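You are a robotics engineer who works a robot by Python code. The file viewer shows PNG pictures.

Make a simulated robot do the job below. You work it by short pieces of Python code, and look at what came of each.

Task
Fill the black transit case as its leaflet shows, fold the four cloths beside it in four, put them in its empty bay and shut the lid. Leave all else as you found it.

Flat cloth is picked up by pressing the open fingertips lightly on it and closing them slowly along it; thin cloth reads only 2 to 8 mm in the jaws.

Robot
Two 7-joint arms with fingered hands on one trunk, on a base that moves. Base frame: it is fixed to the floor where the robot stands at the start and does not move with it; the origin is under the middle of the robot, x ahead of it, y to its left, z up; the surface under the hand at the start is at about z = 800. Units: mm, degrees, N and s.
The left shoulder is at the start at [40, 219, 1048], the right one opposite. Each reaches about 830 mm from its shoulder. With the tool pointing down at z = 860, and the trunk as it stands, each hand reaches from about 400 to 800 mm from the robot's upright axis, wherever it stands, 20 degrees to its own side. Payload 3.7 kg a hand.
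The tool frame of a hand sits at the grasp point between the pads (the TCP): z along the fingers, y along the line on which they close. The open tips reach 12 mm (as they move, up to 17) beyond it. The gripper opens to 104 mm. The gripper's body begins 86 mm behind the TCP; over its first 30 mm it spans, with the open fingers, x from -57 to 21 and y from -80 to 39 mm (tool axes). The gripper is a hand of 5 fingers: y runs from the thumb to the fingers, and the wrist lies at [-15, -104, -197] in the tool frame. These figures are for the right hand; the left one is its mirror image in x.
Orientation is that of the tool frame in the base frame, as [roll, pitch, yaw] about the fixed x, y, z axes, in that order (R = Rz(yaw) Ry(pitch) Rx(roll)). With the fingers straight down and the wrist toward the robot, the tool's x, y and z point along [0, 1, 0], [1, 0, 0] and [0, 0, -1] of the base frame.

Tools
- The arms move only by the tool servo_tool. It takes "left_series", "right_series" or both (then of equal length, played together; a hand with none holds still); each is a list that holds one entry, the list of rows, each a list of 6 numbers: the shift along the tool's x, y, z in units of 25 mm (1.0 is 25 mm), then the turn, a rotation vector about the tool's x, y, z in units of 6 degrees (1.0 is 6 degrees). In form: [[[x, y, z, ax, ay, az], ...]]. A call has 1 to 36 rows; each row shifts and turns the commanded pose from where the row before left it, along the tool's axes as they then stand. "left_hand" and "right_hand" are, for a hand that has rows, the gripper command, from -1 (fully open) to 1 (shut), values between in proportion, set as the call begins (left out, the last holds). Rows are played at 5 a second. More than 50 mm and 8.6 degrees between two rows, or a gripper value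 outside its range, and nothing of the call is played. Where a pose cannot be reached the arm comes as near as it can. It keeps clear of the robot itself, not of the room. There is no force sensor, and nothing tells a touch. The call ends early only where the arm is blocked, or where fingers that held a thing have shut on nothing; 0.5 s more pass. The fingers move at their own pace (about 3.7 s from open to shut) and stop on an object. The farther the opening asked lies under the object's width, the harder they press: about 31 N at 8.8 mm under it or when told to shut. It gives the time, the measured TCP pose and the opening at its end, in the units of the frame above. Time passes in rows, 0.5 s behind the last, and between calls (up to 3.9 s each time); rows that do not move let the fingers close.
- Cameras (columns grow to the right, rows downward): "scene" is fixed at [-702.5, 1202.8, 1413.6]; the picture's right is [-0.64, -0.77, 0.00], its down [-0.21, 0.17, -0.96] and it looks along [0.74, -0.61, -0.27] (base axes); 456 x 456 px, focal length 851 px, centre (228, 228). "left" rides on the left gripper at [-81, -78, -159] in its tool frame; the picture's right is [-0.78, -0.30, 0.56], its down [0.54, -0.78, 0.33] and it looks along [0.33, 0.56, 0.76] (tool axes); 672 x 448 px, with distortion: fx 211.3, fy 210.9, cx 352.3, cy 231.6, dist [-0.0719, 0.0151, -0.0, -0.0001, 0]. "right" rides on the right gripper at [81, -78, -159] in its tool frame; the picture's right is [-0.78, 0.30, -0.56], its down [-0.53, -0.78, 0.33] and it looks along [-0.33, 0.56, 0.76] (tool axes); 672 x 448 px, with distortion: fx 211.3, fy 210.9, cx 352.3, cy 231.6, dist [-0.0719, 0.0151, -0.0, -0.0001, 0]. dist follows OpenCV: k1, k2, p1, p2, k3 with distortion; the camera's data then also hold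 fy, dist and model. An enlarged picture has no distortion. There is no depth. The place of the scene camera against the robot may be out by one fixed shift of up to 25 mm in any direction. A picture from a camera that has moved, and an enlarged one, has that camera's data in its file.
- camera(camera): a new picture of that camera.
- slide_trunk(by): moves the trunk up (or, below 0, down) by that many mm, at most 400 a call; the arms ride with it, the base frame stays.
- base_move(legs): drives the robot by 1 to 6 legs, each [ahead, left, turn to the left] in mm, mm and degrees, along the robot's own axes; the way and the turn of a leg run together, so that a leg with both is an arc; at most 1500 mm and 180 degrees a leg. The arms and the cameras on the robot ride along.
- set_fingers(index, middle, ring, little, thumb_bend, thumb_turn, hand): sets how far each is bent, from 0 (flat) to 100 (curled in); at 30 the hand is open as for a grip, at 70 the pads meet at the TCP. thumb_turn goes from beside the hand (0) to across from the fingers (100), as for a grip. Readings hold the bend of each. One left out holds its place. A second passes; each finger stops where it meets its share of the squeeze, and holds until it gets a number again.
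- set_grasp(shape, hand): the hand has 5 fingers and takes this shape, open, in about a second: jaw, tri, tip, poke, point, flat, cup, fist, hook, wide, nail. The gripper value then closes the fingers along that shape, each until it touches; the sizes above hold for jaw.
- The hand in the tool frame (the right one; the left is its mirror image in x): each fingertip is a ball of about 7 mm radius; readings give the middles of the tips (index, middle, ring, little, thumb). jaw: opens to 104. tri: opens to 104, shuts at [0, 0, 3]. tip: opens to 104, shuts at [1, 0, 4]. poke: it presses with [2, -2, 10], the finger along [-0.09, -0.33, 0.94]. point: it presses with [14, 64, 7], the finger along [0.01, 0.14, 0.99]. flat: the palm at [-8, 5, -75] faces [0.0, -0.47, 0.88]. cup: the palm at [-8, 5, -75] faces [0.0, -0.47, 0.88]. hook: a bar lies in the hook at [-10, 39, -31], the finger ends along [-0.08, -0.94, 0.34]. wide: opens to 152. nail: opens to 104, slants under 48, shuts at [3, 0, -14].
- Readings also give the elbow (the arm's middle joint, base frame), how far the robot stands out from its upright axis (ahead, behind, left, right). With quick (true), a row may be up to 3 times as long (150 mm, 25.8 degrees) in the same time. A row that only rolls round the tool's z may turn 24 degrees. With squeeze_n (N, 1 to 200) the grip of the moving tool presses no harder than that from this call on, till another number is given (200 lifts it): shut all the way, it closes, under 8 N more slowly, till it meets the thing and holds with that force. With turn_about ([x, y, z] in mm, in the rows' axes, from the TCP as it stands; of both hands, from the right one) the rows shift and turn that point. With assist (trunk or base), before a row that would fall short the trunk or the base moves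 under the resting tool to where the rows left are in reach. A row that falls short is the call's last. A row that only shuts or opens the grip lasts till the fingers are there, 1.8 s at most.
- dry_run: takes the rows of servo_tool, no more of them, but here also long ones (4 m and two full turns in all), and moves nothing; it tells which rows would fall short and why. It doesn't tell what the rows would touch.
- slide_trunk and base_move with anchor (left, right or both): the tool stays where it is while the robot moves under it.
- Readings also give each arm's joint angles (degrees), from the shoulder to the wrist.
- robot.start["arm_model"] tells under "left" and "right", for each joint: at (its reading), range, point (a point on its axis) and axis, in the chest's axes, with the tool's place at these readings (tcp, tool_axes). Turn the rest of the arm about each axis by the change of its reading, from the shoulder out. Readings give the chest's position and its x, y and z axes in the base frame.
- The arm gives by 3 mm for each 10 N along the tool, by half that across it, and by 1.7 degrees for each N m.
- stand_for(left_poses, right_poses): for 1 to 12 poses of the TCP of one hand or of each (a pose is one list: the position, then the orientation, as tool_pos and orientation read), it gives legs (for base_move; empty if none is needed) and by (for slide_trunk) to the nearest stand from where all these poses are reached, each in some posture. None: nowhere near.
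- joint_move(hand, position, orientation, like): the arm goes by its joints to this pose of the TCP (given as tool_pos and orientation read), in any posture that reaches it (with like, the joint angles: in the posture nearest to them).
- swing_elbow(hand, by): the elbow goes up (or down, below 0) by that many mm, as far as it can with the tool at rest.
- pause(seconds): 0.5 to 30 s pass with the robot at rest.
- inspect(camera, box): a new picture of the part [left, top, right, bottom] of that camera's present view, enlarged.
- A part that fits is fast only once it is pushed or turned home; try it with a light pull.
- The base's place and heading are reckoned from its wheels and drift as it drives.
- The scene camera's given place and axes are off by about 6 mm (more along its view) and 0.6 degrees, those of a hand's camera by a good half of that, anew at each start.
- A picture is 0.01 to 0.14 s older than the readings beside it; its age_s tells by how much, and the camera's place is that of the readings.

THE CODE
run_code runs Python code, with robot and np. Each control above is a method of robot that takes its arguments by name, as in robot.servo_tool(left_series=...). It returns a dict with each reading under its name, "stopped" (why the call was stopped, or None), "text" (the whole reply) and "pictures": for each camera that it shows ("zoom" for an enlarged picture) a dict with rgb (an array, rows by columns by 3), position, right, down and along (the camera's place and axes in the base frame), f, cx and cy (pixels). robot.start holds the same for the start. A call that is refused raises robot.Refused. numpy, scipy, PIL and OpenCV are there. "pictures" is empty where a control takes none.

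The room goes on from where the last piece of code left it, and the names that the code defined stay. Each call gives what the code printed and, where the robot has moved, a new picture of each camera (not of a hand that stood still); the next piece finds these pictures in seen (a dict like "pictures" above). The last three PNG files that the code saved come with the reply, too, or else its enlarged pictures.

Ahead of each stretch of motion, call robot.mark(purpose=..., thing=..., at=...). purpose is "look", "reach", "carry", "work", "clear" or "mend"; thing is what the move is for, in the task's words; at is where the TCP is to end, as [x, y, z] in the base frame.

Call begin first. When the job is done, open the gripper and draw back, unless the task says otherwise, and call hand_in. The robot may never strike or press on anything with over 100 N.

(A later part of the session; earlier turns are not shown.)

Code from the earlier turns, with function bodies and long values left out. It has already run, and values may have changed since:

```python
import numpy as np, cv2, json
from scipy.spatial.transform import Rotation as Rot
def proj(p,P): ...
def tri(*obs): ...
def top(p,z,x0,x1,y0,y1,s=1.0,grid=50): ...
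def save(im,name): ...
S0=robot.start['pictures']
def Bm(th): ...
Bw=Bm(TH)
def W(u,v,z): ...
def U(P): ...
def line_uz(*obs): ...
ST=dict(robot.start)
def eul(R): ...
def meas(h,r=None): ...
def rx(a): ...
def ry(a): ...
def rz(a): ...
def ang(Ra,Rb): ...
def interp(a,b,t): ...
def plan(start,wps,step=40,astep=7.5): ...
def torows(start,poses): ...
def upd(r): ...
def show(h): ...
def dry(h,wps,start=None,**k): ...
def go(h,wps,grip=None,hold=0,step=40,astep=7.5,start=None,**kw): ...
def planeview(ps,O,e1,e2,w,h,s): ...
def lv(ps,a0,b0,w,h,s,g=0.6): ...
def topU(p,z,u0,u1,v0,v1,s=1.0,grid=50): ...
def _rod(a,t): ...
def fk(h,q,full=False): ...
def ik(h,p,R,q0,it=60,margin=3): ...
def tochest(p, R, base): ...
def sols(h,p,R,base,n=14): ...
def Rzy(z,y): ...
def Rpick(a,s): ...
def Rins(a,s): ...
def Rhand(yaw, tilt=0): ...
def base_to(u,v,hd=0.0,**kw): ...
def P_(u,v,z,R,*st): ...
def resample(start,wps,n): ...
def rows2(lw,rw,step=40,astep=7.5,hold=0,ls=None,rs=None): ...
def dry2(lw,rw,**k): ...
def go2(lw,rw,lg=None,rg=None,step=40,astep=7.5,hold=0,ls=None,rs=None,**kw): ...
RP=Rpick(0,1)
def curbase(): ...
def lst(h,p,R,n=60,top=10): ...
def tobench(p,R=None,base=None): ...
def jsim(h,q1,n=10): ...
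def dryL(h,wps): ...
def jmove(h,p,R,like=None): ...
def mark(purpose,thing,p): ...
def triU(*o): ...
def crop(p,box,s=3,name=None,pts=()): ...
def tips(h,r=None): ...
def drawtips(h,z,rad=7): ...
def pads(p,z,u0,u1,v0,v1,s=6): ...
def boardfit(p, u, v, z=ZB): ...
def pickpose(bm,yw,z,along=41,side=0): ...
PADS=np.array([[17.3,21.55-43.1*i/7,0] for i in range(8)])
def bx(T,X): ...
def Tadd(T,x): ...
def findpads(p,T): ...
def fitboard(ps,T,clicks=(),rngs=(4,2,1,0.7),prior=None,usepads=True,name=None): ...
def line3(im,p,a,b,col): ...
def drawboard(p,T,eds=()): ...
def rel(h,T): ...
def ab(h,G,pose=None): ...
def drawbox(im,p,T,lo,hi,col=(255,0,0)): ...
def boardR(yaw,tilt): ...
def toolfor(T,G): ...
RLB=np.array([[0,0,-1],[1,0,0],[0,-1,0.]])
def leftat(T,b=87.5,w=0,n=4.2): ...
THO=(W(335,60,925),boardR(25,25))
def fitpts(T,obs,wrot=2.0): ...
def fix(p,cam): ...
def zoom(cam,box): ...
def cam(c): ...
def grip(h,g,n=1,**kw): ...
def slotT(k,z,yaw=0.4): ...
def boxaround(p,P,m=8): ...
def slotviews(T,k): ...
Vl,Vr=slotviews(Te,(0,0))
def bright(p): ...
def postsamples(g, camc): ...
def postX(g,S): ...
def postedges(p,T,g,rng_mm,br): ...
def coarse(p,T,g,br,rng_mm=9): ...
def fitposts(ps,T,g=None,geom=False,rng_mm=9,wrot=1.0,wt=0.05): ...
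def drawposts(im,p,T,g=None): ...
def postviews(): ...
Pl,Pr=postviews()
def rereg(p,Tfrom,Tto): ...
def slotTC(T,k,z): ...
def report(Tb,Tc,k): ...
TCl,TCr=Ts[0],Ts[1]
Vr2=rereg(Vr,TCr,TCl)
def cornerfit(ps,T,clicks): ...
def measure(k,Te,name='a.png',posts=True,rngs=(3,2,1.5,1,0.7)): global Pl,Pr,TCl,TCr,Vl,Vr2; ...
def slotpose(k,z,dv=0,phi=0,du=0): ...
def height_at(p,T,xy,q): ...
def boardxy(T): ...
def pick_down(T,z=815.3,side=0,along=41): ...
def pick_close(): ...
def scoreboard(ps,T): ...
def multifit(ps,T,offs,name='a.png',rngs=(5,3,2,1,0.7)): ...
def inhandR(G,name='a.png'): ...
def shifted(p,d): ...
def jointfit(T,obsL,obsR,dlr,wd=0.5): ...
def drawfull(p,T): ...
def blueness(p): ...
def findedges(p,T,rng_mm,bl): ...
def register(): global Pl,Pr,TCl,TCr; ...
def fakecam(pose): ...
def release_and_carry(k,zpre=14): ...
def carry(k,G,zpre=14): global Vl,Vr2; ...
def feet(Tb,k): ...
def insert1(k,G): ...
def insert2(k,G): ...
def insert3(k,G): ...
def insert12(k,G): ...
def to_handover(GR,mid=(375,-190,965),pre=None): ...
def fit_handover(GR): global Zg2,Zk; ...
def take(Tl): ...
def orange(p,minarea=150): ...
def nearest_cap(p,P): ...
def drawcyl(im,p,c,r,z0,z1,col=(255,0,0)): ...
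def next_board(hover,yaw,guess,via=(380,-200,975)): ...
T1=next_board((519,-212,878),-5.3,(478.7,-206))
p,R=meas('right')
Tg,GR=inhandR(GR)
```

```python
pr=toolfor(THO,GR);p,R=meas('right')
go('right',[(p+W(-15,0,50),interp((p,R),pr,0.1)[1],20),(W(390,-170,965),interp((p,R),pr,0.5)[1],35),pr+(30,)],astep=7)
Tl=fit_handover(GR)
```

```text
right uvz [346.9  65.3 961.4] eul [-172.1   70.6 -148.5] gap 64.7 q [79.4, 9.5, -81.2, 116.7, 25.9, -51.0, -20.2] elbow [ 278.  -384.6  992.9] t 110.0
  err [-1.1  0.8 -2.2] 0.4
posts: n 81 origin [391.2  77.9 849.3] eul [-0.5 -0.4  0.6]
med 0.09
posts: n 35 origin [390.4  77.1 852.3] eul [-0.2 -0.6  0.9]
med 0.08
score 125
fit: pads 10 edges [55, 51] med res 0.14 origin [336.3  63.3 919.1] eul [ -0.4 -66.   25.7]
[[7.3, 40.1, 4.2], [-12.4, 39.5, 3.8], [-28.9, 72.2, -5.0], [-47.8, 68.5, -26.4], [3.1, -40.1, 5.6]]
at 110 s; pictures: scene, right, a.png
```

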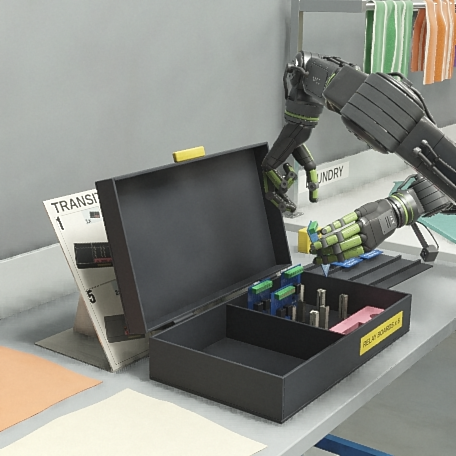

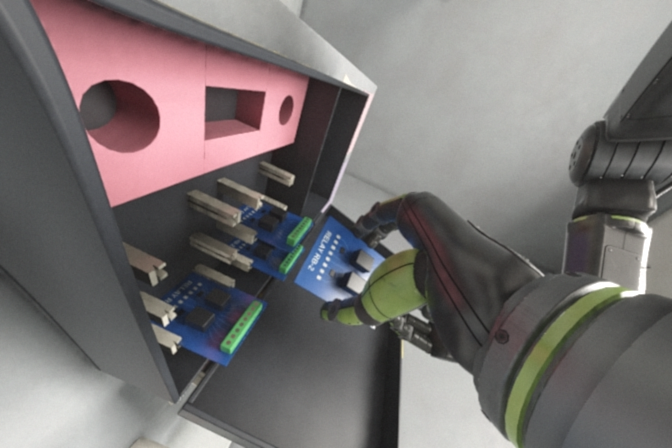

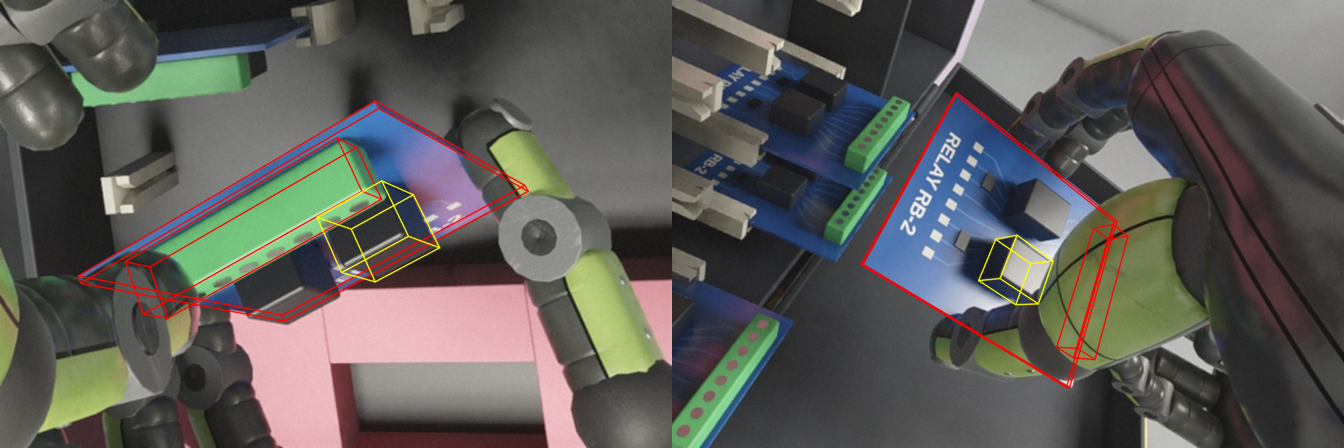

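```python
def take(Tl,n=6.5):
    tg=leftat(Tl,86.8,0,n);mark('reach','relay board',U(tg[0]))
    go('left',[leftat(Tl,108,0,n)+(15,),tg+(10,)],astep=5,squeeze_n=9)
    upd(robot.set_fingers(hand='left',index=70,middle=70,thumb_bend=70));print(ST['left_fingertips'],ST['left_bend'],ST['left_finger_gap'])
    Zi=zoom('left',[310,215,420,330]);c=proj(S0['scene'],tg[0]);Q=zoom('scene',[c[0]-38,c[1]-30,c[0]+38,c[1]+46])
    save(Zi['rgb'],'a.png');save(Q['rgb'],'b.png')
take(Tl)
```

```text
left uvz [ 362.5   77.2 1000.4] eul [-155.9    0.3  115.4] gap 27.4 q [-39.7, 136.9, 56.1, 103.0, 112.0, -83.5, 74.9] elbow [ 133.5  292.4 1228. ] t 111.4
  err [-0.3  1.1 -0.6] 0.2
[[-7.2, 16.3, 6.5], [10.9, 14.5, 6.5], [25.4, -3.5, -65.7], [36.8, -5.1, -71.6], [2.7, -8.0, 2.9]] [61.0, 62.0, 100.0, 100.0, 70.0, 100.0] 11.1
at 113 s; pictures: scene, left, a.png, b.png
```

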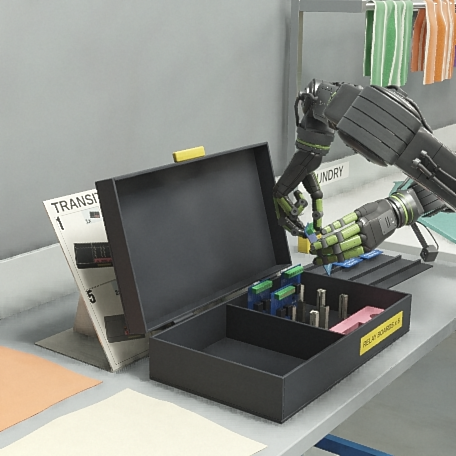

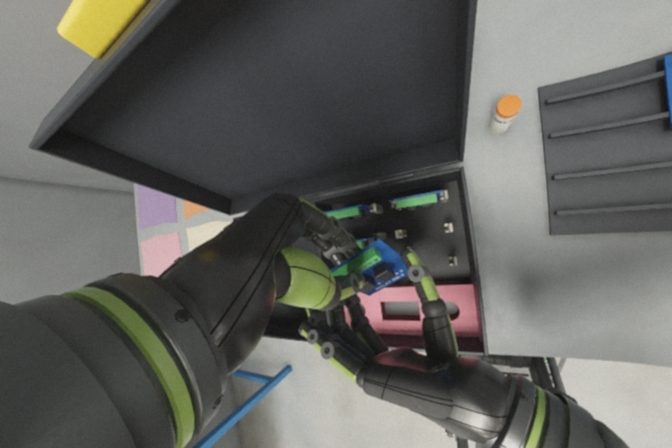

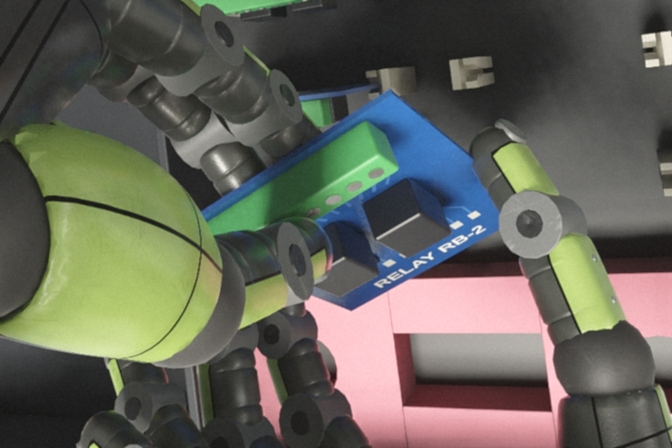

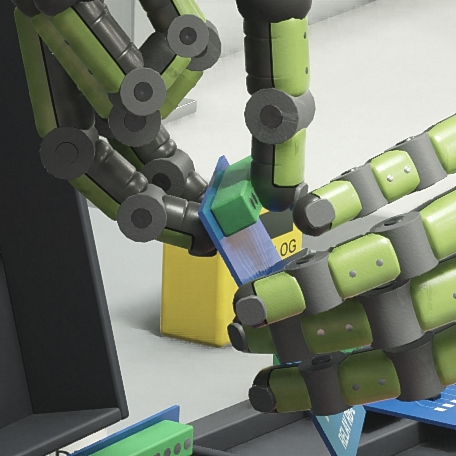

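```python
K=(1,1);GL0=(np.array([0,-3.0,87.0]),rx(9)@RLB.T)
def release(ring=8,little=8):
    mark('clear','relay board',(380,-290,955))
    upd(robot.set_fingers(hand='right',index=37,middle=37,thumb_bend=41,ring=ring,little=little))
    print(ST['left_fingertips'],ST['right_fingertips'])
    Zg=rereg(zoom('right',[270,180,430,350]),TCr,TCl);Zi=zoom('left',[335,230,430,315])
    T=multifit([Zi,Zg],ab('left',GL0),[(0,0,0),(0,0,3),(0,0,-3),(0,3,0),(0,-3,0)],'c.png',rngs=(4,3,2,1,0.7));G=rel('left',T);print('in left',G[0],eul(G[1]@RLB))
    return G
def carry(k,G,zpre=9,view=(375,-285,955),f=0.8,n0=6):
    pr=meas('right');back=(pr[0]+pr[1]@[0,1,-42],pr[1]);ip=lambda t:interp(pr,(pr[0],Bw@RP),t)[1]
    pl=meas('left');a=toolfor(slotpose(k,62,0.8,-3),G);b=toolfor(slotpose(k,zpre,0.9,-3),G)
    mark('carry','relay board',U(b[0]))
    Rr=plan(pr,[back+(14,),(W(305,-70,995),ip(0.25),35),(W(*view),ip(f),38)])
    Ll=[pl]*n0+plan(pl,[a+(22,),b+(12,)],astep=6)
    n=max(len(Rr),len(Ll));Rr+=[Rr[-1]]*(n-len(Rr));Ll+=[Ll[-1]]*(n-len(Ll))
    A=dict(left_series=[torows(pl,Ll)],right_series=[torows(pr,Rr)])
    t=robot.dry_run(**A)['text'].split('\n')[0];print(t)
    if 'every row' not in t: return G
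    r=upd(robot.servo_tool(**A));print(r['stopped']);show('left');show('right')
    register()
    global Vl,Vr2
    Te=ab('left',G);Vl,Vr=slotviews(Te,k);Vr2=rereg(Vr,TCr,TCl)
    T=multifit([Vl,Vr2],Te,[(0,0,0),(0,0,3),(0,0,-3),(0,3,0),(0,-3,0)],rngs=(4,3,2,1,0.7));report(T,TCl,k);G=rel('left',T);print('in left',G[0],eul(G[1]@RLB),ST['left_fingertips'])
    save(np.hstack([drawposts(Pl['rgb'].copy(),Pl,TCl),drawposts(Pr['rgb'].copy(),Pr,TCr)]),'b.png')
    return G
GL=release()
```

```text
[[-7.0, 16.8, 7.4], [11.5, 15.7, 6.5], [25.4, -3.5, -65.7], [36.8, -5.1, -71.6], [1.3, -7.4, 3.8]] [[5.5, 49.4, 4.2], [-11.2, 49.8, 4.1], [-31.5, 88.0, -14.8], [-50.9, 72.2, -31.4], [3.0, -47.1, 3.9]]
score 124
fit: pads 8 edges [66, 42] med res 0.15 origin [330.8  60.7 919.9] eul [  3.5 -58.   24.4]
in left [-0.6  0.2 88. ] [ 7.8  1.1 -2.6]
at 114 s; pictures: scene, right, c.png
```

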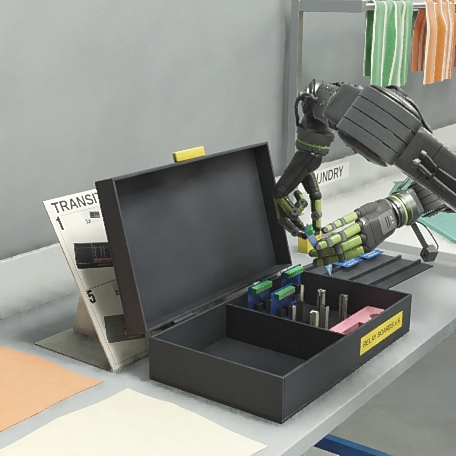

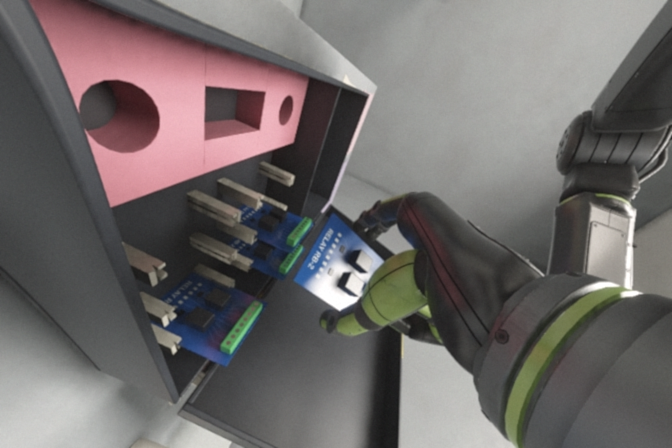

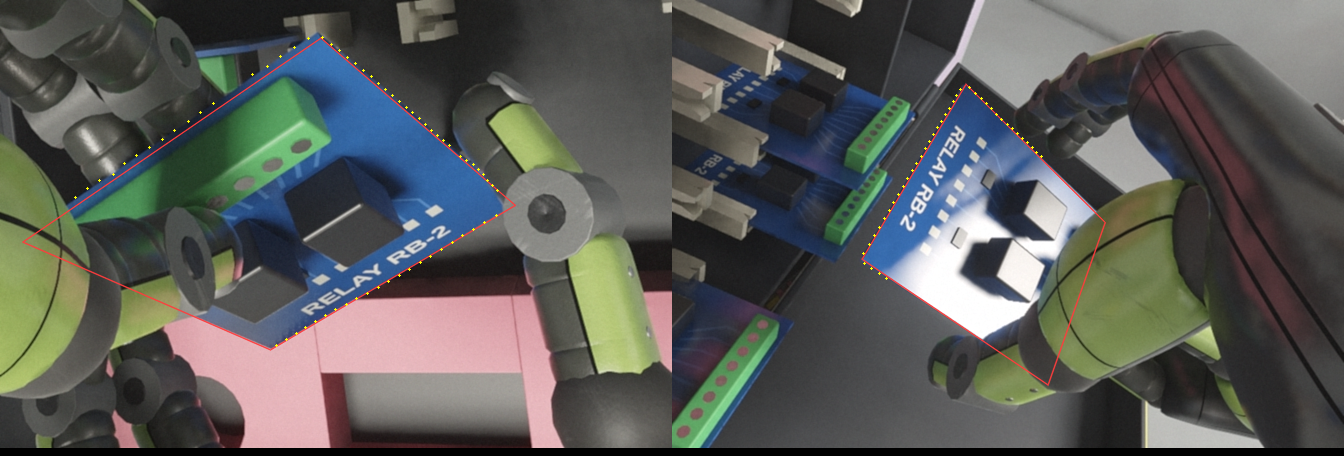

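```python
GL=carry(K,GL)
```

```text
every row is in reach
None
left uvz [378.7  23.7 945.8] eul [172.1  -1.9  87.7] gap 10.5 q [-42.0, 136.0, 53.2, 130.3, 67.5, -62.6, 88.4] elbow [ 138.8  296.2 1217.9] t 118.8
right uvz [ 374.  -286.1  954.6] eul [ 177.8   14.1 -175.8] gap 81.6 q [84.6, 54.8, -64.0, 106.6, 110.7, -74.1, -46.9] elbow [ 163.8 -599.4 1037.8] t 118.8
posts: n 42 origin [389.9  76.3 849.9] eul [-0.2  0.1  0.1]
med 0.06
posts: n 47 origin [390.2  76.9 851.6] eul [-0.4 -0.7  0.7]
med 0.13
score 159
fit: pads 11 edges [63, 73] med res 0.15 origin [390.3  25.9 857.2] eul [ 69.1 -87.2 -68.4]
foot L [0.7 3.5 8.8] foot R [1.4 3.6 5.4] top [ 2.4 -0.9 97. ]
in left [-0.3 -0.8 89.4] [ 9.   1.2 -2.8] [[-7.0, 16.8, 7.4], [11.5, 15.7, 6.5], [25.4, -3.5, -65.7], [36.8, -5.1, -71.6], [1.3, -7.4, 3.8]]
at 119 s; pictures: scene, right, left, a.png, b.png
```

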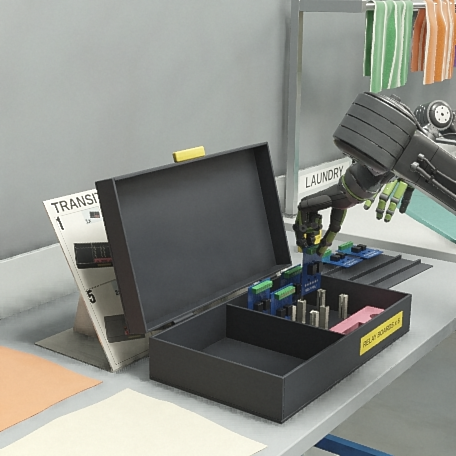

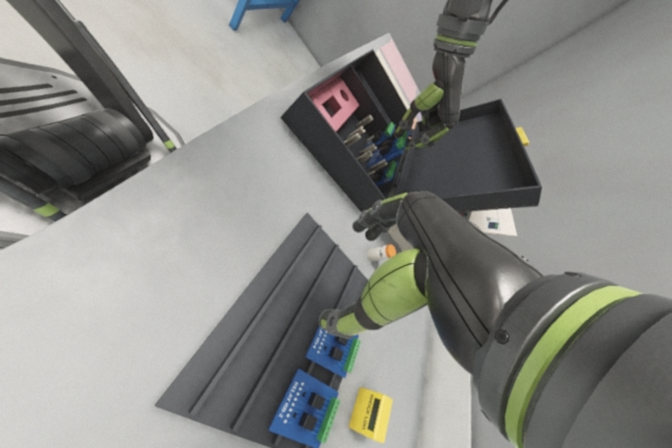

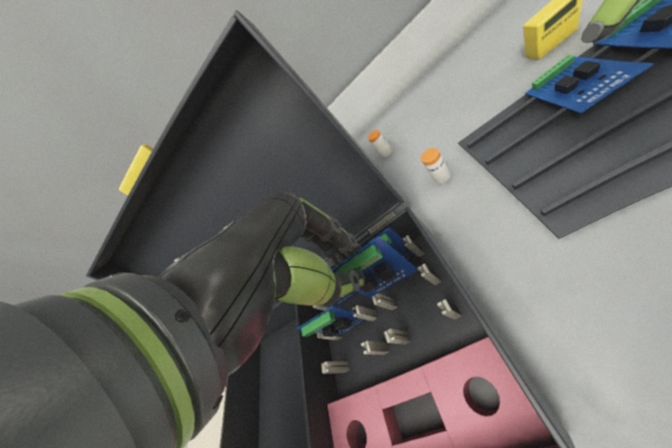

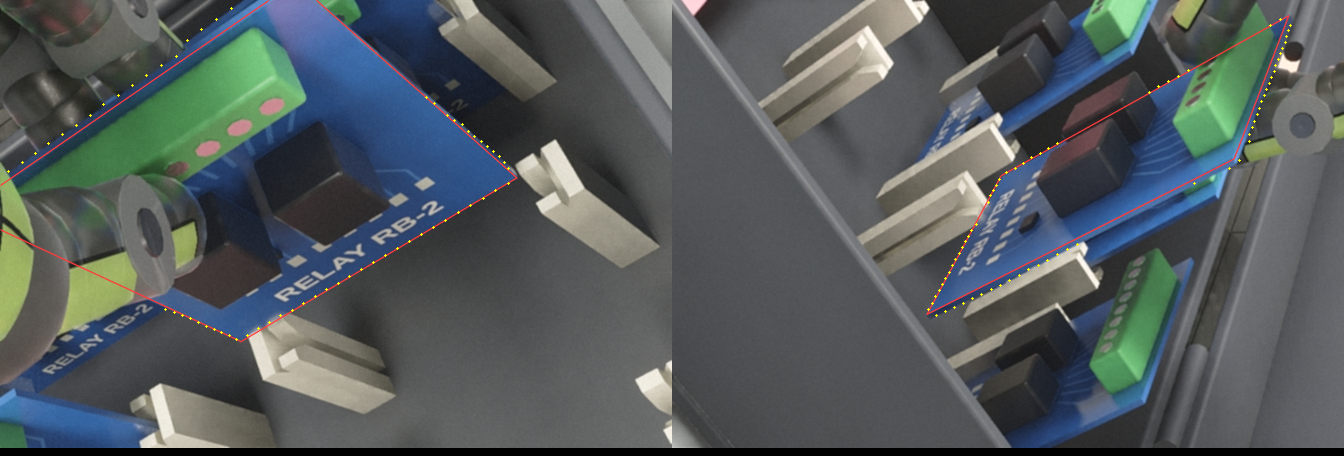

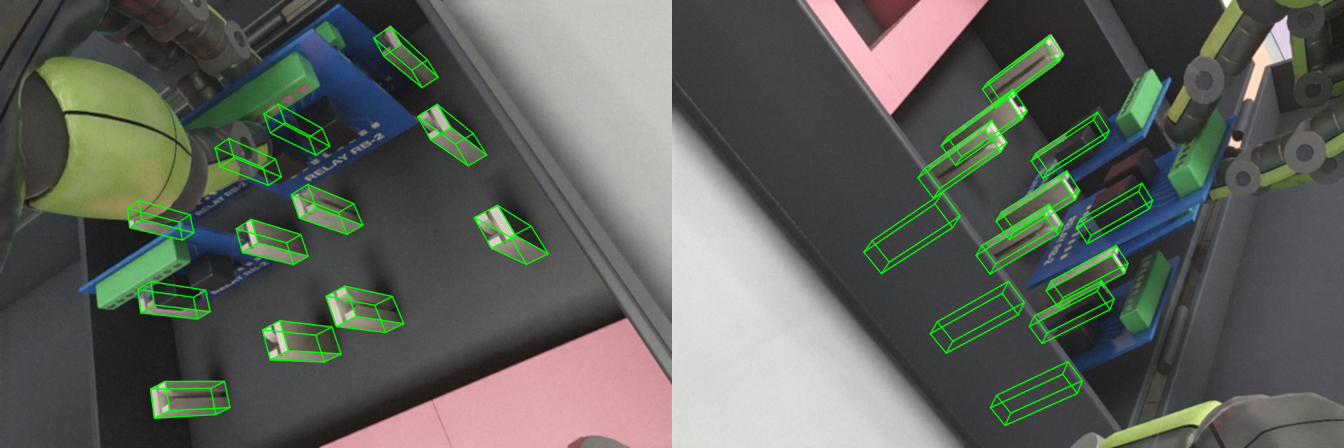

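```python
def align(k,G):
    go('left',[toolfor(slotpose(k,3.2,1.0,-3),G)+(4,)],astep=2)
    Tb,G=measure(k,ab('left',G));L,R=feet(Tb,k)
    ok=abs(L[0])<1.8 and abs(R[0])<1.8 and abs(R[1]-1)<1.5;print('ok',ok);return G,ok
GL,ok=align(K,GL)
if ok: GL,ok=insert12(K,GL)
if ok: GL=insert3(K,GL)
```

```text
left uvz [376.2  20.9 941.9] eul [171.1  -2.2  87.1] gap 10.5 q [-42.4, 136.4, 53.0, 131.7, 65.1, -62.8, 90.4] elbow [ 141.5  294.7 1218.1] t 119.6
  err [-0.1 -0.1  0.2] 0.2
posts: n 44 origin [390.   76.3 850.3] eul [-0.1  0.   0.2]
med 0.05
posts: n 39 origin [390.1  76.6 851.7] eul [ 0.2 -0.7  0.7]
med 0.08
fit: pads 9 edges [57, 66] med res 0.16 origin [389.   22.7 854.4] eul [ 95.8 -87.  -95.3]
foot L [-0.5  0.3  5.9] foot R [-0.1  0.5  2.1] top [-0.8 -4.5 93.9]
in hand [-0.9 -1.  88.4] [ 8.7  1.3 -3.2]
ok True
left uvz [377.4  25.1 926.6] eul [171.1   0.9  87. ] gap 10.5 q [-44.5, 133.4, 51.5, 132.6, 61.0, -60.2, 92.1] elbow [ 140.5  307.2 1203.1] t 122.0
  err [ 0.4 -0.1  0.7] 0.3
posts: n 47 origin [389.6  76.2 850.2] eul [-0.2  0.   0.1]
med 0.05
posts: n 29 origin [390.2  76.8 851.6] eul [ 0.3 -0.7  0.7]
med 0.06
fit: pads 8 edges [48, 50] med res 0.18 origin [389.1  22.8 839. ] eul [ 62.6 -89.3 -62. ]
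foot L [ -0.1   0.7 -10.9] foot R [  0.4   0.7 -11.9] top [ 0.7 -0.7 78.6]
in hand [-0.3 -1.9 88.3] [ 9.2  2.  -3.3]
ok True
left uvz [377.2  25.7 891.5] eul [170.6   1.7  86.5] gap 10.4 q [-49.9, 133.1, 49.2, 134.0, 51.5, -59.2, 97.6] elbow [ 153.3  308.9 1184.9] t 123.5
  err [0.5 0.1 1.1] 0.2
posts: n 39 origin [389.1  76.3 850.2] eul [-0.2 -0.   0.1]
med 0.05
posts: n 19 origin [390.1  76.9 851.5] eul [-0.  -0.7  0.6]
med 0.05
fit: pads 1 edges [46, 39] med res 0.09 origin [388.7  23.3 804.7] eul [ -5.5 -89.2   5.8]
foot L [  0.2   1.1 -45.6] foot R [  0.4   1.1 -45.8] top [ 1.5  1.  44.3]
in hand [ 0.9 -2.7 87.6] [10.   2.2 -3.4]
at 123 s; pictures: scene, left, a.png
```

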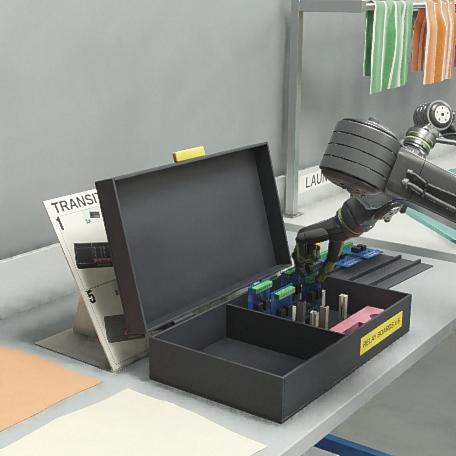

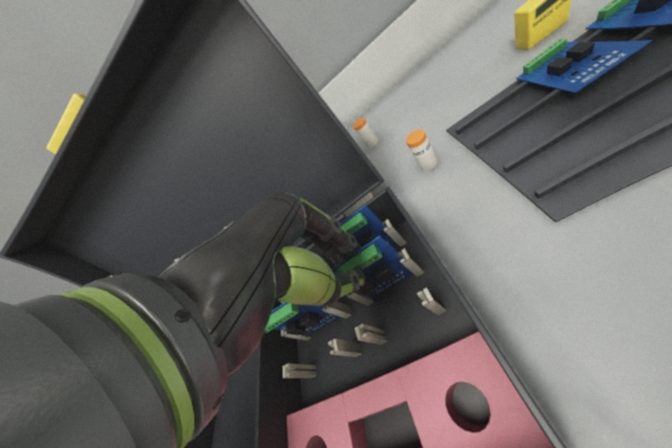

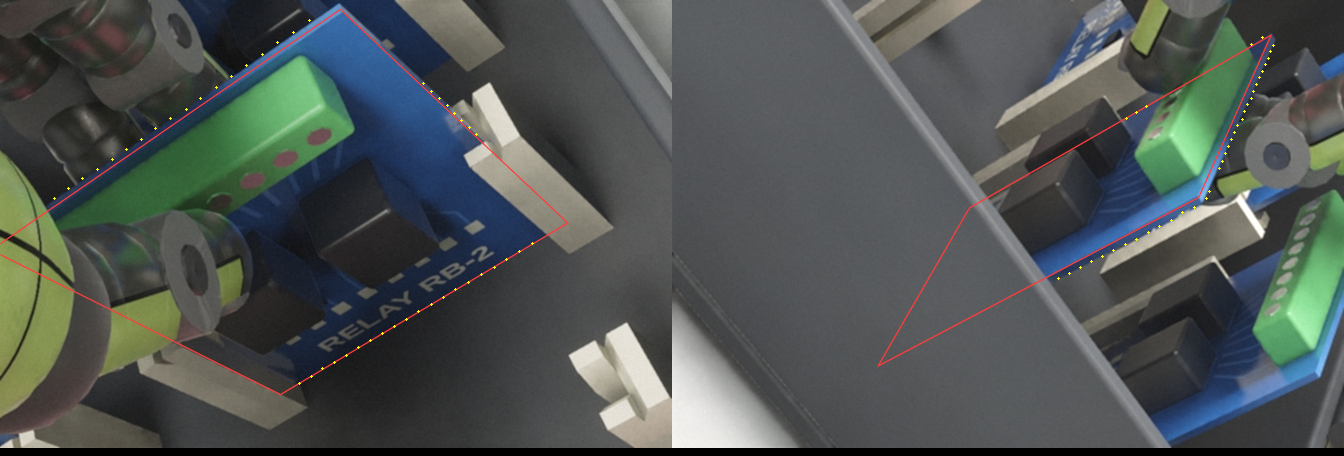

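```python
b0=curbase()
def qat(h,pose,base,q0): 
    q,ok=ik(h,*tochest(U(pose[0]),Bw.T@pose[1],base),q0,margin=1.5);return (q.round(0) if ok else None)
for du,dz in [(0,0),(0,-60),(0,-100),(-25,0),(0,80)]:
    b=(b0[0]+du,b0[1],b0[2],b0[3]+dz);print(du,dz)
    for k in ((2,0),(2,1)):
        for z in (10,-47): print('  ',k,z,qat('left',toolfor(slotpose(k,z),GL),b,ST['left_joint angles']))
    print('   wait',qat('left',leftat(THO,132),b,[-38,140,57,92,116,-88,67]),'pick',qat('right',P_(510,-415,815,RP),b,[80,37,-81,37,120,-87,-92]),'hand',qat('right',toolfor(THO,GR),b,[88,5,-85,113,31,-58,-10]))
```

```text
0 0
   (2, 0) 10 [-24. 101.  39. 140.  68. -63.  63.]
   (2, 0) -47 [-34. 100.  35. 142.  53. -59.  69.]
   (2, 1) 10 [-38. 129.  53. 142.  64. -64.  95.]
   (2, 1) -47 None
   wait [-39. 141.  57.  92. 116. -88.  67.] pick [ 83.  37. -81.  43. 120. -86. -86.] hand [ 85.  10. -86. 116.  25. -48. -13.]
0 -60
   (2, 0) 10 [-17. 105.  44. 135.  81. -67.  58.]
   (2, 0) -47 [-24. 101.  39. 140.  69. -64.  63.]
   (2, 1) 10 [-28. 129.  56. 137.  79. -64.  84.]
   (2, 1) -47 [-37. 129.  53. 142.  65. -64.  94.]
   wait [-36. 144.  59.  82. 120. -96.  62.] pick [ 89.  37. -81.  44. 120. -91. -82.] hand [ 93.  10. -81. 115.  36. -50. -16.]
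0 -100
   (2, 0) 10 [-14. 108.  47. 131.  89. -70.  54.]
   (2, 0) -47 [-19. 104.  42. 137.  78. -66.  59.]
   (2, 1) 10 [-24. 130.  58. 132.  88. -65.  78.]
   (2, 1) -47 [-31. 129.  55. 139.  75. -63.  87.]
   wait [ -39.  146.   70.   75.  116. -105.   61.] pick [ 93.  36. -80.  42. 120. -95. -80.] hand [ 98.   9. -78. 113.  44. -50. -18.]
-25 0
   (2, 0) 10 [-28. 106.  39. 136.  67. -59.  64.]
   (2, 0) -47 [-37. 105.  36. 138.  53. -55.  71.]
   (2, 1) 10 [-40. 131.  52. 137.  63. -61.  92.]
   (2, 1) -47 [-50. 132.  49. 139.  49. -62. 101.]
   wait [-42. 144.  57.  85. 116. -88.  64.] pick [ 85.  27. -81.  23. 119. -91. -94.] hand [ 86.  11. -86. 112.  28. -44. -16.]
0 80
   (2, 0) 10 [-38. 100.  33. 142.  46. -57.  72.]
   (2, 0) -47 [-51. 103.  31. 141.  28. -52.  84.]
   (2, 1) 10 None
   (2, 1) -47 None
   wait [-44. 138.  53. 101. 110. -79.  72.] pick [ 76.  34. -81.  37. 120. -81. -94.] hand [ 75.  11. -93. 114.  10. -45. -10.]
at 123 s; pictures: none, as the robot has not moved
```

```python
LOG1=zoom('right',[335,370,425,448]);LOG1l=zoom('left',[495,0,590,70])
def next_board(hover,yaw,guess):
    mark('clear','relay board',U(leftat(THO,135)[0]))
    upd(robot.set_fingers(hand='left',index=59,middle=59,thumb_bend=62));print(ST['left_fingertips'],ST['left_finger_gap'])
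    p,R=meas('left');pr_=meas('right')
    mark('reach','relay board',(hover[0],hover[1],815))
    Ll=plan((p,R),[(p+[0,0,24],R,12),(p+W(0,0,60),R,25),leftat(THO,132)+(35,)],astep=7)
    Rr=plan(pr_,[P_(*hover,rz(yaw)@RP)],step=25,astep=5);n=max(len(Rr),len(Ll));Rr+=[Rr[-1]]*(n-len(Rr));Ll+=[Ll[-1]]*(n-len(Ll))
    A=dict(left_series=[torows((p,R),Ll)],right_series=[torows(pr_,Rr)])
    t=robot.dry_run(**A)['text'].split('\n')[0];print(t)
    if 'every row' not in t: return
    r=upd(robot.servo_tool(**A));print(r['stopped']);show('left');show('right')
    Zr=zoom('right',[250,215,420,365])
    return multifit([Zr],(W(*guess,814),Bw@rz(yaw)),[(0,0,0),(0,5,0),(0,-5,0),(5,0,0),(-5,0,0)])
T2=next_board((515,-313,875),-0.5,(474,-312))
```

```text
[[-5.7, 26.2, 6.5], [10.9, 23.1, 4.6], [25.4, -3.5, -65.7], [36.8, -5.1, -71.6], [2.6, -18.3, 3.1]] 29.0
every row is in reach
None
left uvz [ 382.5   82.2 1046.3] eul [-155.     0.3  114.7] gap 32.3 q [-37.4, 140.8, 55.7, 92.0, 117.3, -87.7, 66.6] elbow [ 134.6  275.7 1243.1] t 127.8
right uvz [ 515.7 -313.4  875.1] eul [-179.9    0.2  179.2] gap 81.6 q [84.8, 30.9, -71.1, 53.0, 110.6, -85.8, -67.5] elbow [ 247.8 -497.7 1027.2] t 127.8
score 88
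fit: pads 8 edges [74] med res 0.07 origin [ 472.6 -314.7  814.5] eul [ 0.2 -0.3 -0.6]
at 128 s; pictures: scene, right, left, a.png
```

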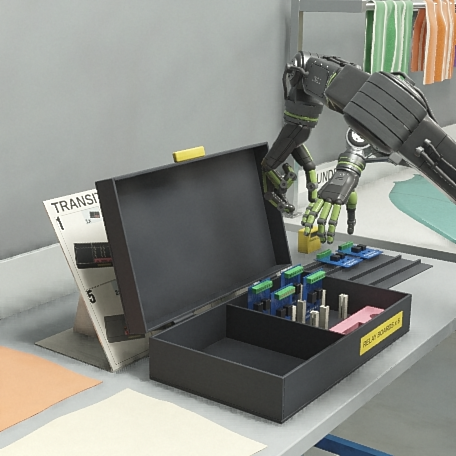

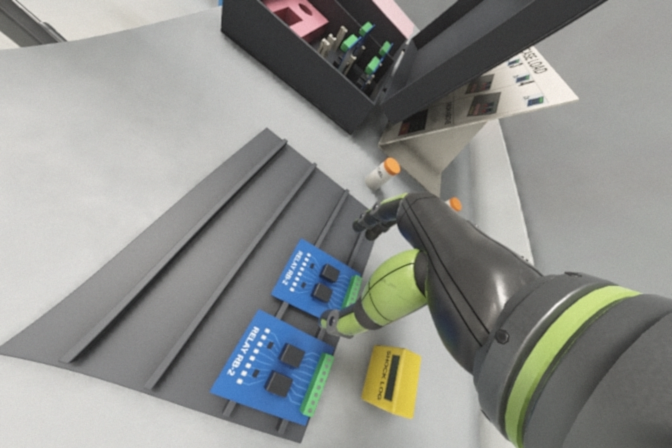

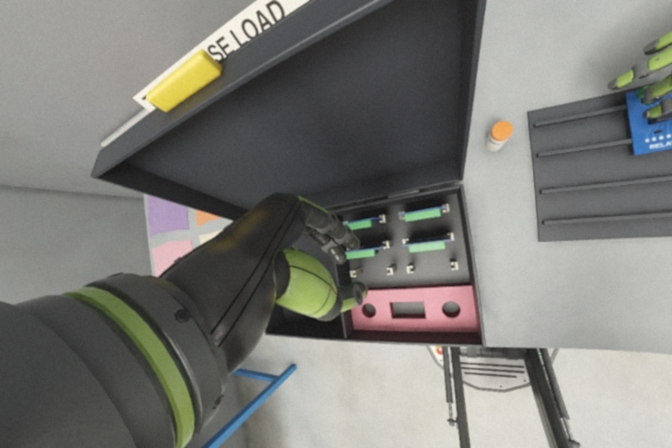

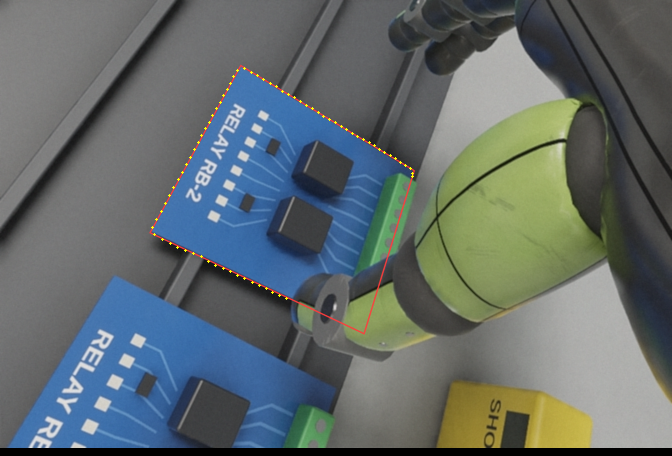

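```python
Zn=zoom('right',[200,295,350,435]);LOG2=zoom('right',[350,335,430,425])
T3=multifit([Zn],(W(468,-405,814),Bw@rz(-3)),[(0,0,0),(0,5,0),(0,-5,0),(5,0,0),(-5,0,0)])
print(U(bx(T2,[38,-35,0])),U(bx(T3,[42,35,0])),ST['right_fingertips'])
```

```text
score 105
fit: pads 8 edges [89] med res 0.07 origin [ 466.3 -400.   813.4] eul [-0.6 -0.6 -3.8]
[ 510.2 -350.1  814.6] [ 510.5 -367.8  813.5] [[5.5, 49.4, 4.2], [-11.2, 49.8, 4.1], [-31.5, 88.0, -14.8], [-49.8, 72.4, -30.9], [3.0, -47.1, 3.9]]
at 128 s; pictures: a.png
```

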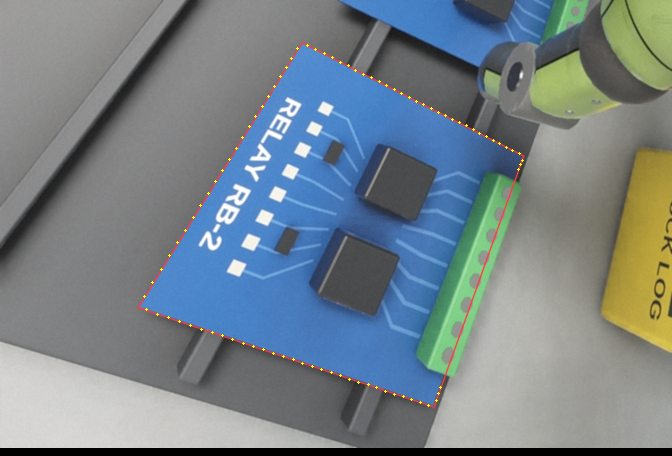

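```python
pick_down(T2,z=815.7,along=45,side=3.6)
GR0=(np.array([45.5,0,-1.0]),Rot.from_euler('xyz',[-173,0,-179.5],degrees=True).as_matrix())
Tg,GR=pick_close()
```

```text
right uvz [ 517.6 -311.4  815.8] eul [-180.    -0.1  179.5] gap 82.2 q [78.8, 29.7, -70.6, 51.1, 108.7, -82.1, -71.8] elbow [ 247.3 -492.4  998.1] t 129.4
  err [0.1 0.2 0.1] 0.1
score 78
fit: pads 8 edges [62] med res 0.08 origin [ 471.1 -307.3  819.8] eul [10.   0.1 -1.9]
in right [46.2  3.5 -3.7] [-170.     0.  -178.6] [[7.0, 36.7, 5.1], [-10.0, 30.9, 2.4], [-31.5, 88.0, -14.8], [-49.8, 72.4, -30.9], [3.6, -38.3, 4.5]] 60.9
at 131 s; pictures: scene, right, a.png
```

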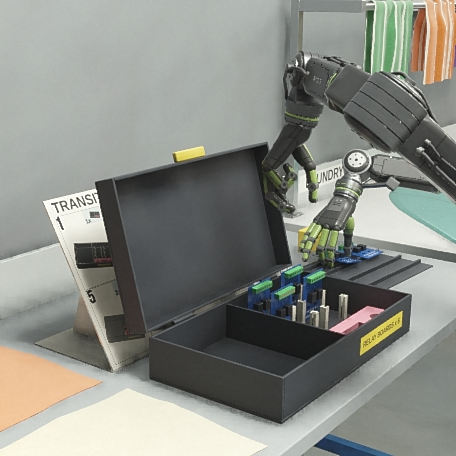

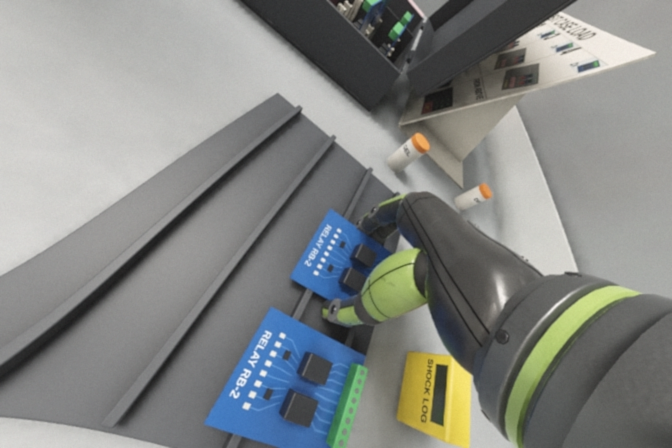

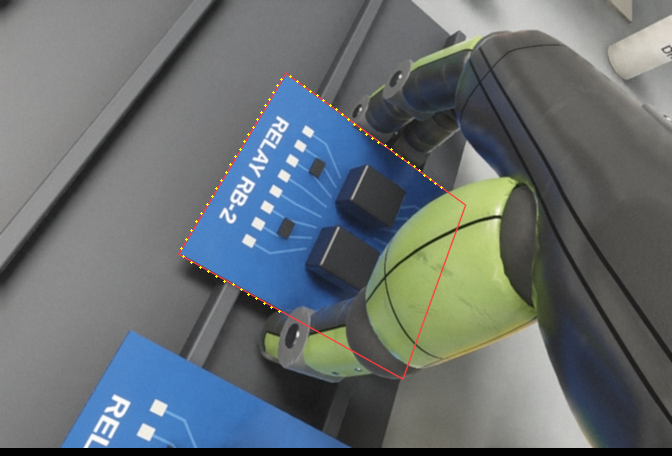

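```python
TUB5=zoom('right',[375,120,505,220]);LOG3=zoom('right',[385,340,485,448])
Tl=to_handover(GR,mid=(400,-190,970))
```

```text
right uvz [356.1  66.4 965. ] eul [-167.8   64.7 -152.2] gap 60.9 q [87.2, 4.9, -82.5, 112.8, 32.3, -60.0, -13.2] elbow [ 284.6 -358.5 1032. ] t 135.4
  err [-0.5 -0.4 -0.6] 0.4
posts: n 61 origin [391.3  77.9 849.4] eul [-0.1 -0.3  0.5]
med 0.08
posts: n 23 origin [390.9  76.8 852.5] eul [-0.2 -0.7  1. ]
med 0.09
score 99
fit: pads 9 edges [34, 48] med res 0.13 origin [342.5  66.  918.1] eul [  5.2 -74.9  21.8]
[[6.4, 37.2, 5.1], [-11.5, 26.1, 1.9], [-31.5, 88.0, -14.8], [-49.8, 72.4, -30.9], [3.6, -38.3, 4.5]]
at 135 s; pictures: scene, right, a.png
```

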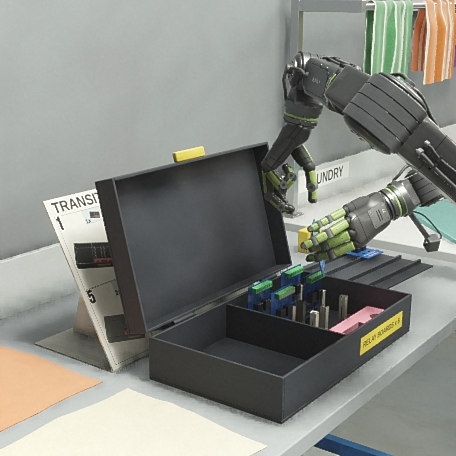

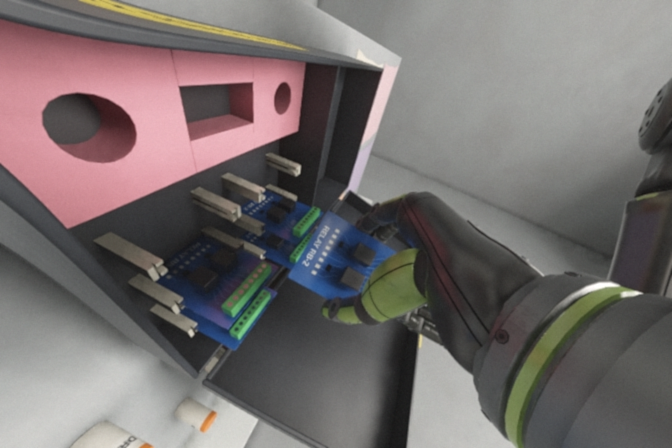

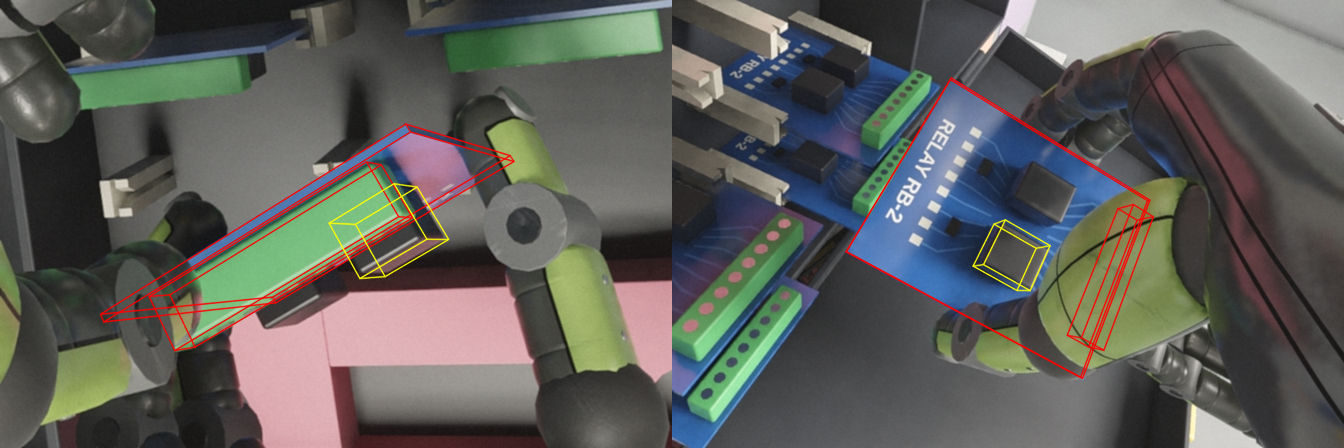

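```python
dryL('left',[leftat(Tl,108,0,6.5),leftat(Tl,86.8,0,6.5)])
take(Tl,6.0)
```

```text
2 every row is in reach
left uvz [ 358.    71.5 1003.4] eul [-164.7   -1.7  116.9] gap 32.3 q [-37.0, 138.3, 56.8, 109.8, 105.1, -83.6, 84.0] elbow [ 127.9  286.5 1237.9] t 137.1
  err [-0.3 -0.2 -0.1] 0.4
[[-7.0, 18.1, 6.0], [11.9, 14.4, 5.8], [25.4, -3.5, -65.7], [36.8, -5.1, -71.6], [1.7, -9.2, 4.2]] [59.0, 63.0, 100.0, 100.0, 71.0, 100.0] 14.0
at 139 s; pictures: scene, right, left, a.png, b.png
```

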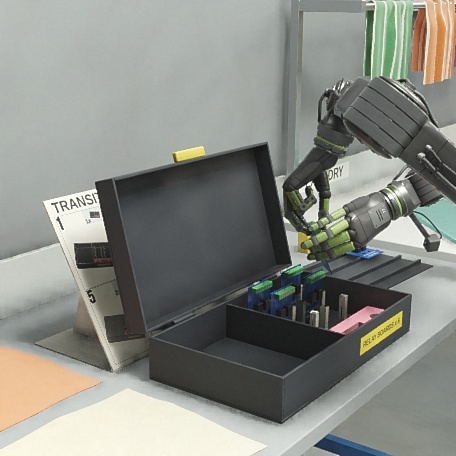

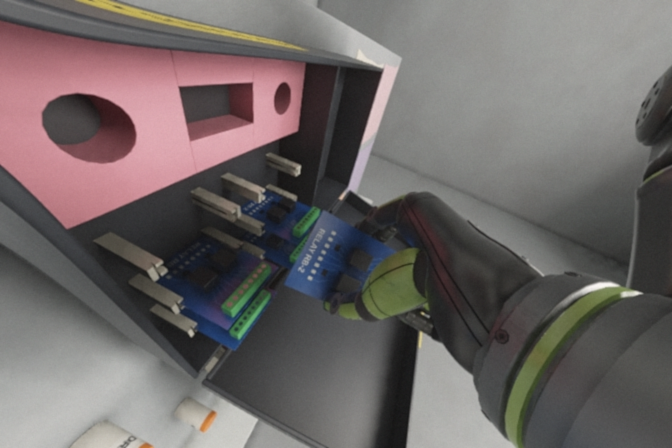

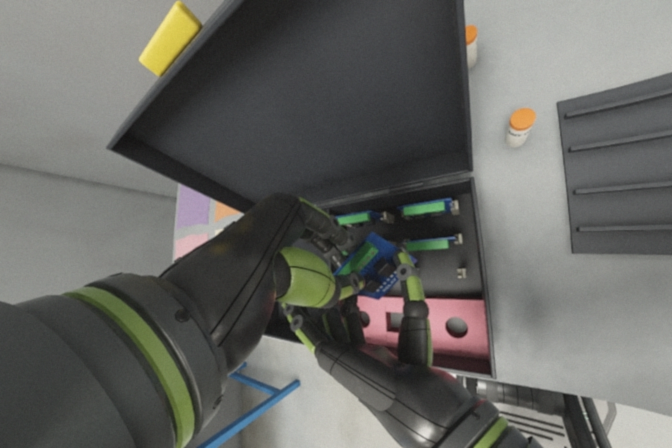

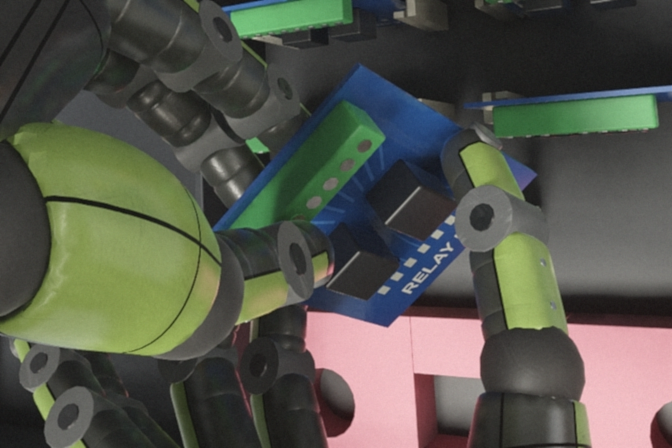

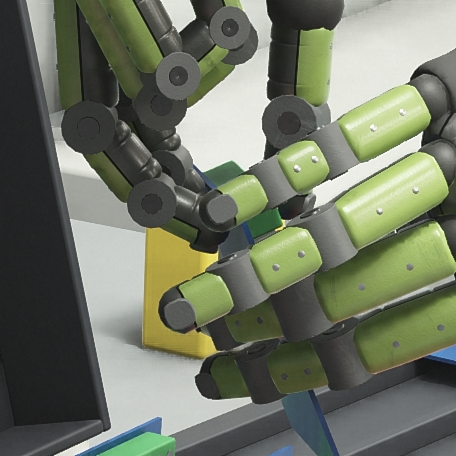

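```python
print(ST['right_fingertips'],ST['right_finger_gap'])
register()
Zg=rereg(zoom('right',[265,180,425,350]),TCr,TCl);Zi=zoom('left',[325,220,430,310])
save(np.hstack([drawtips('left',Zi),Zg['rgb']]),'a.png')
```

```text
[[7.6, 28.8, 4.8], [-10.9, 24.1, 2.0], [-31.5, 88.0, -14.8], [-49.8, 72.4, -30.9], [4.1, -31.5, 3.9]] 46.9
posts: n 64 origin [390.8  76.4 849.7] eul [-0.2 -0.1  0.3]
med 0.06
posts: n 28 origin [390.9  76.8 852.5] eul [-0.2 -0.6  1. ]
med 0.03
at 139 s; pictures: a.png
```

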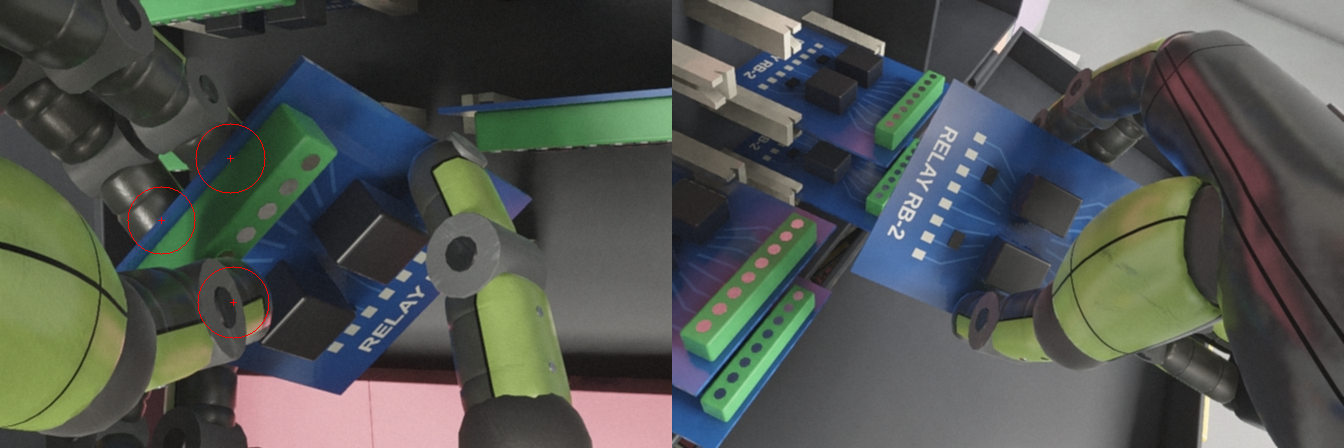

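```python
Tx=fitboard([Zi,Zg],Tl,clicks=[(Zi,[90,-35,-1.6],(303,55)),(Zi,[0,-35,0],(531,200)),(Zi,[0,35,0],(339,393)),(Zg,[0,35,0],(953-672,78)),(Zg,[0,-35,0],(851-672,271)),(Zg,PADS[0],(981-672,138)),(Zg,PADS[7],(918-672,255))],rngs=(2,1.5,1,0.7),name='a.png')
G=rel('left',Tx);print(G[0],eul(G[1]@RLB))
print('left tips in board frame',[(Tx[1].T@(t-Tx[0])).round(1) for t in tips('left')[[0,1,4]]])
D=TCl[1]@TCr[1].T
print('right tips in board frame',[(Tx[1].T@(TCl[0]+D@(t-TCr[0])-Tx[0])).round(1) for t in tips('right')[[0,1,4]]])
```

```text
fit: pads 14 edges [69, 44] med res 0.14 origin [340.2  55.5 918.7] eul [  5.4 -66.6  37.9]
[-8.3  0.3 87.7] [  9.1  -3.7 -15.5]
left tips in board frame [array([83.1, -8.8, -4.5]), array([84.7, 10.4, -5.8]), array([82.1,  6.8, 19.6])]
right tips in board frame [array([ 42.1,  22.6, -18. ]), array([ 60.4,  18.1, -13.9]), array([ 41.8, -30.7,  10.5])]
at 139 s; pictures: a.png
```

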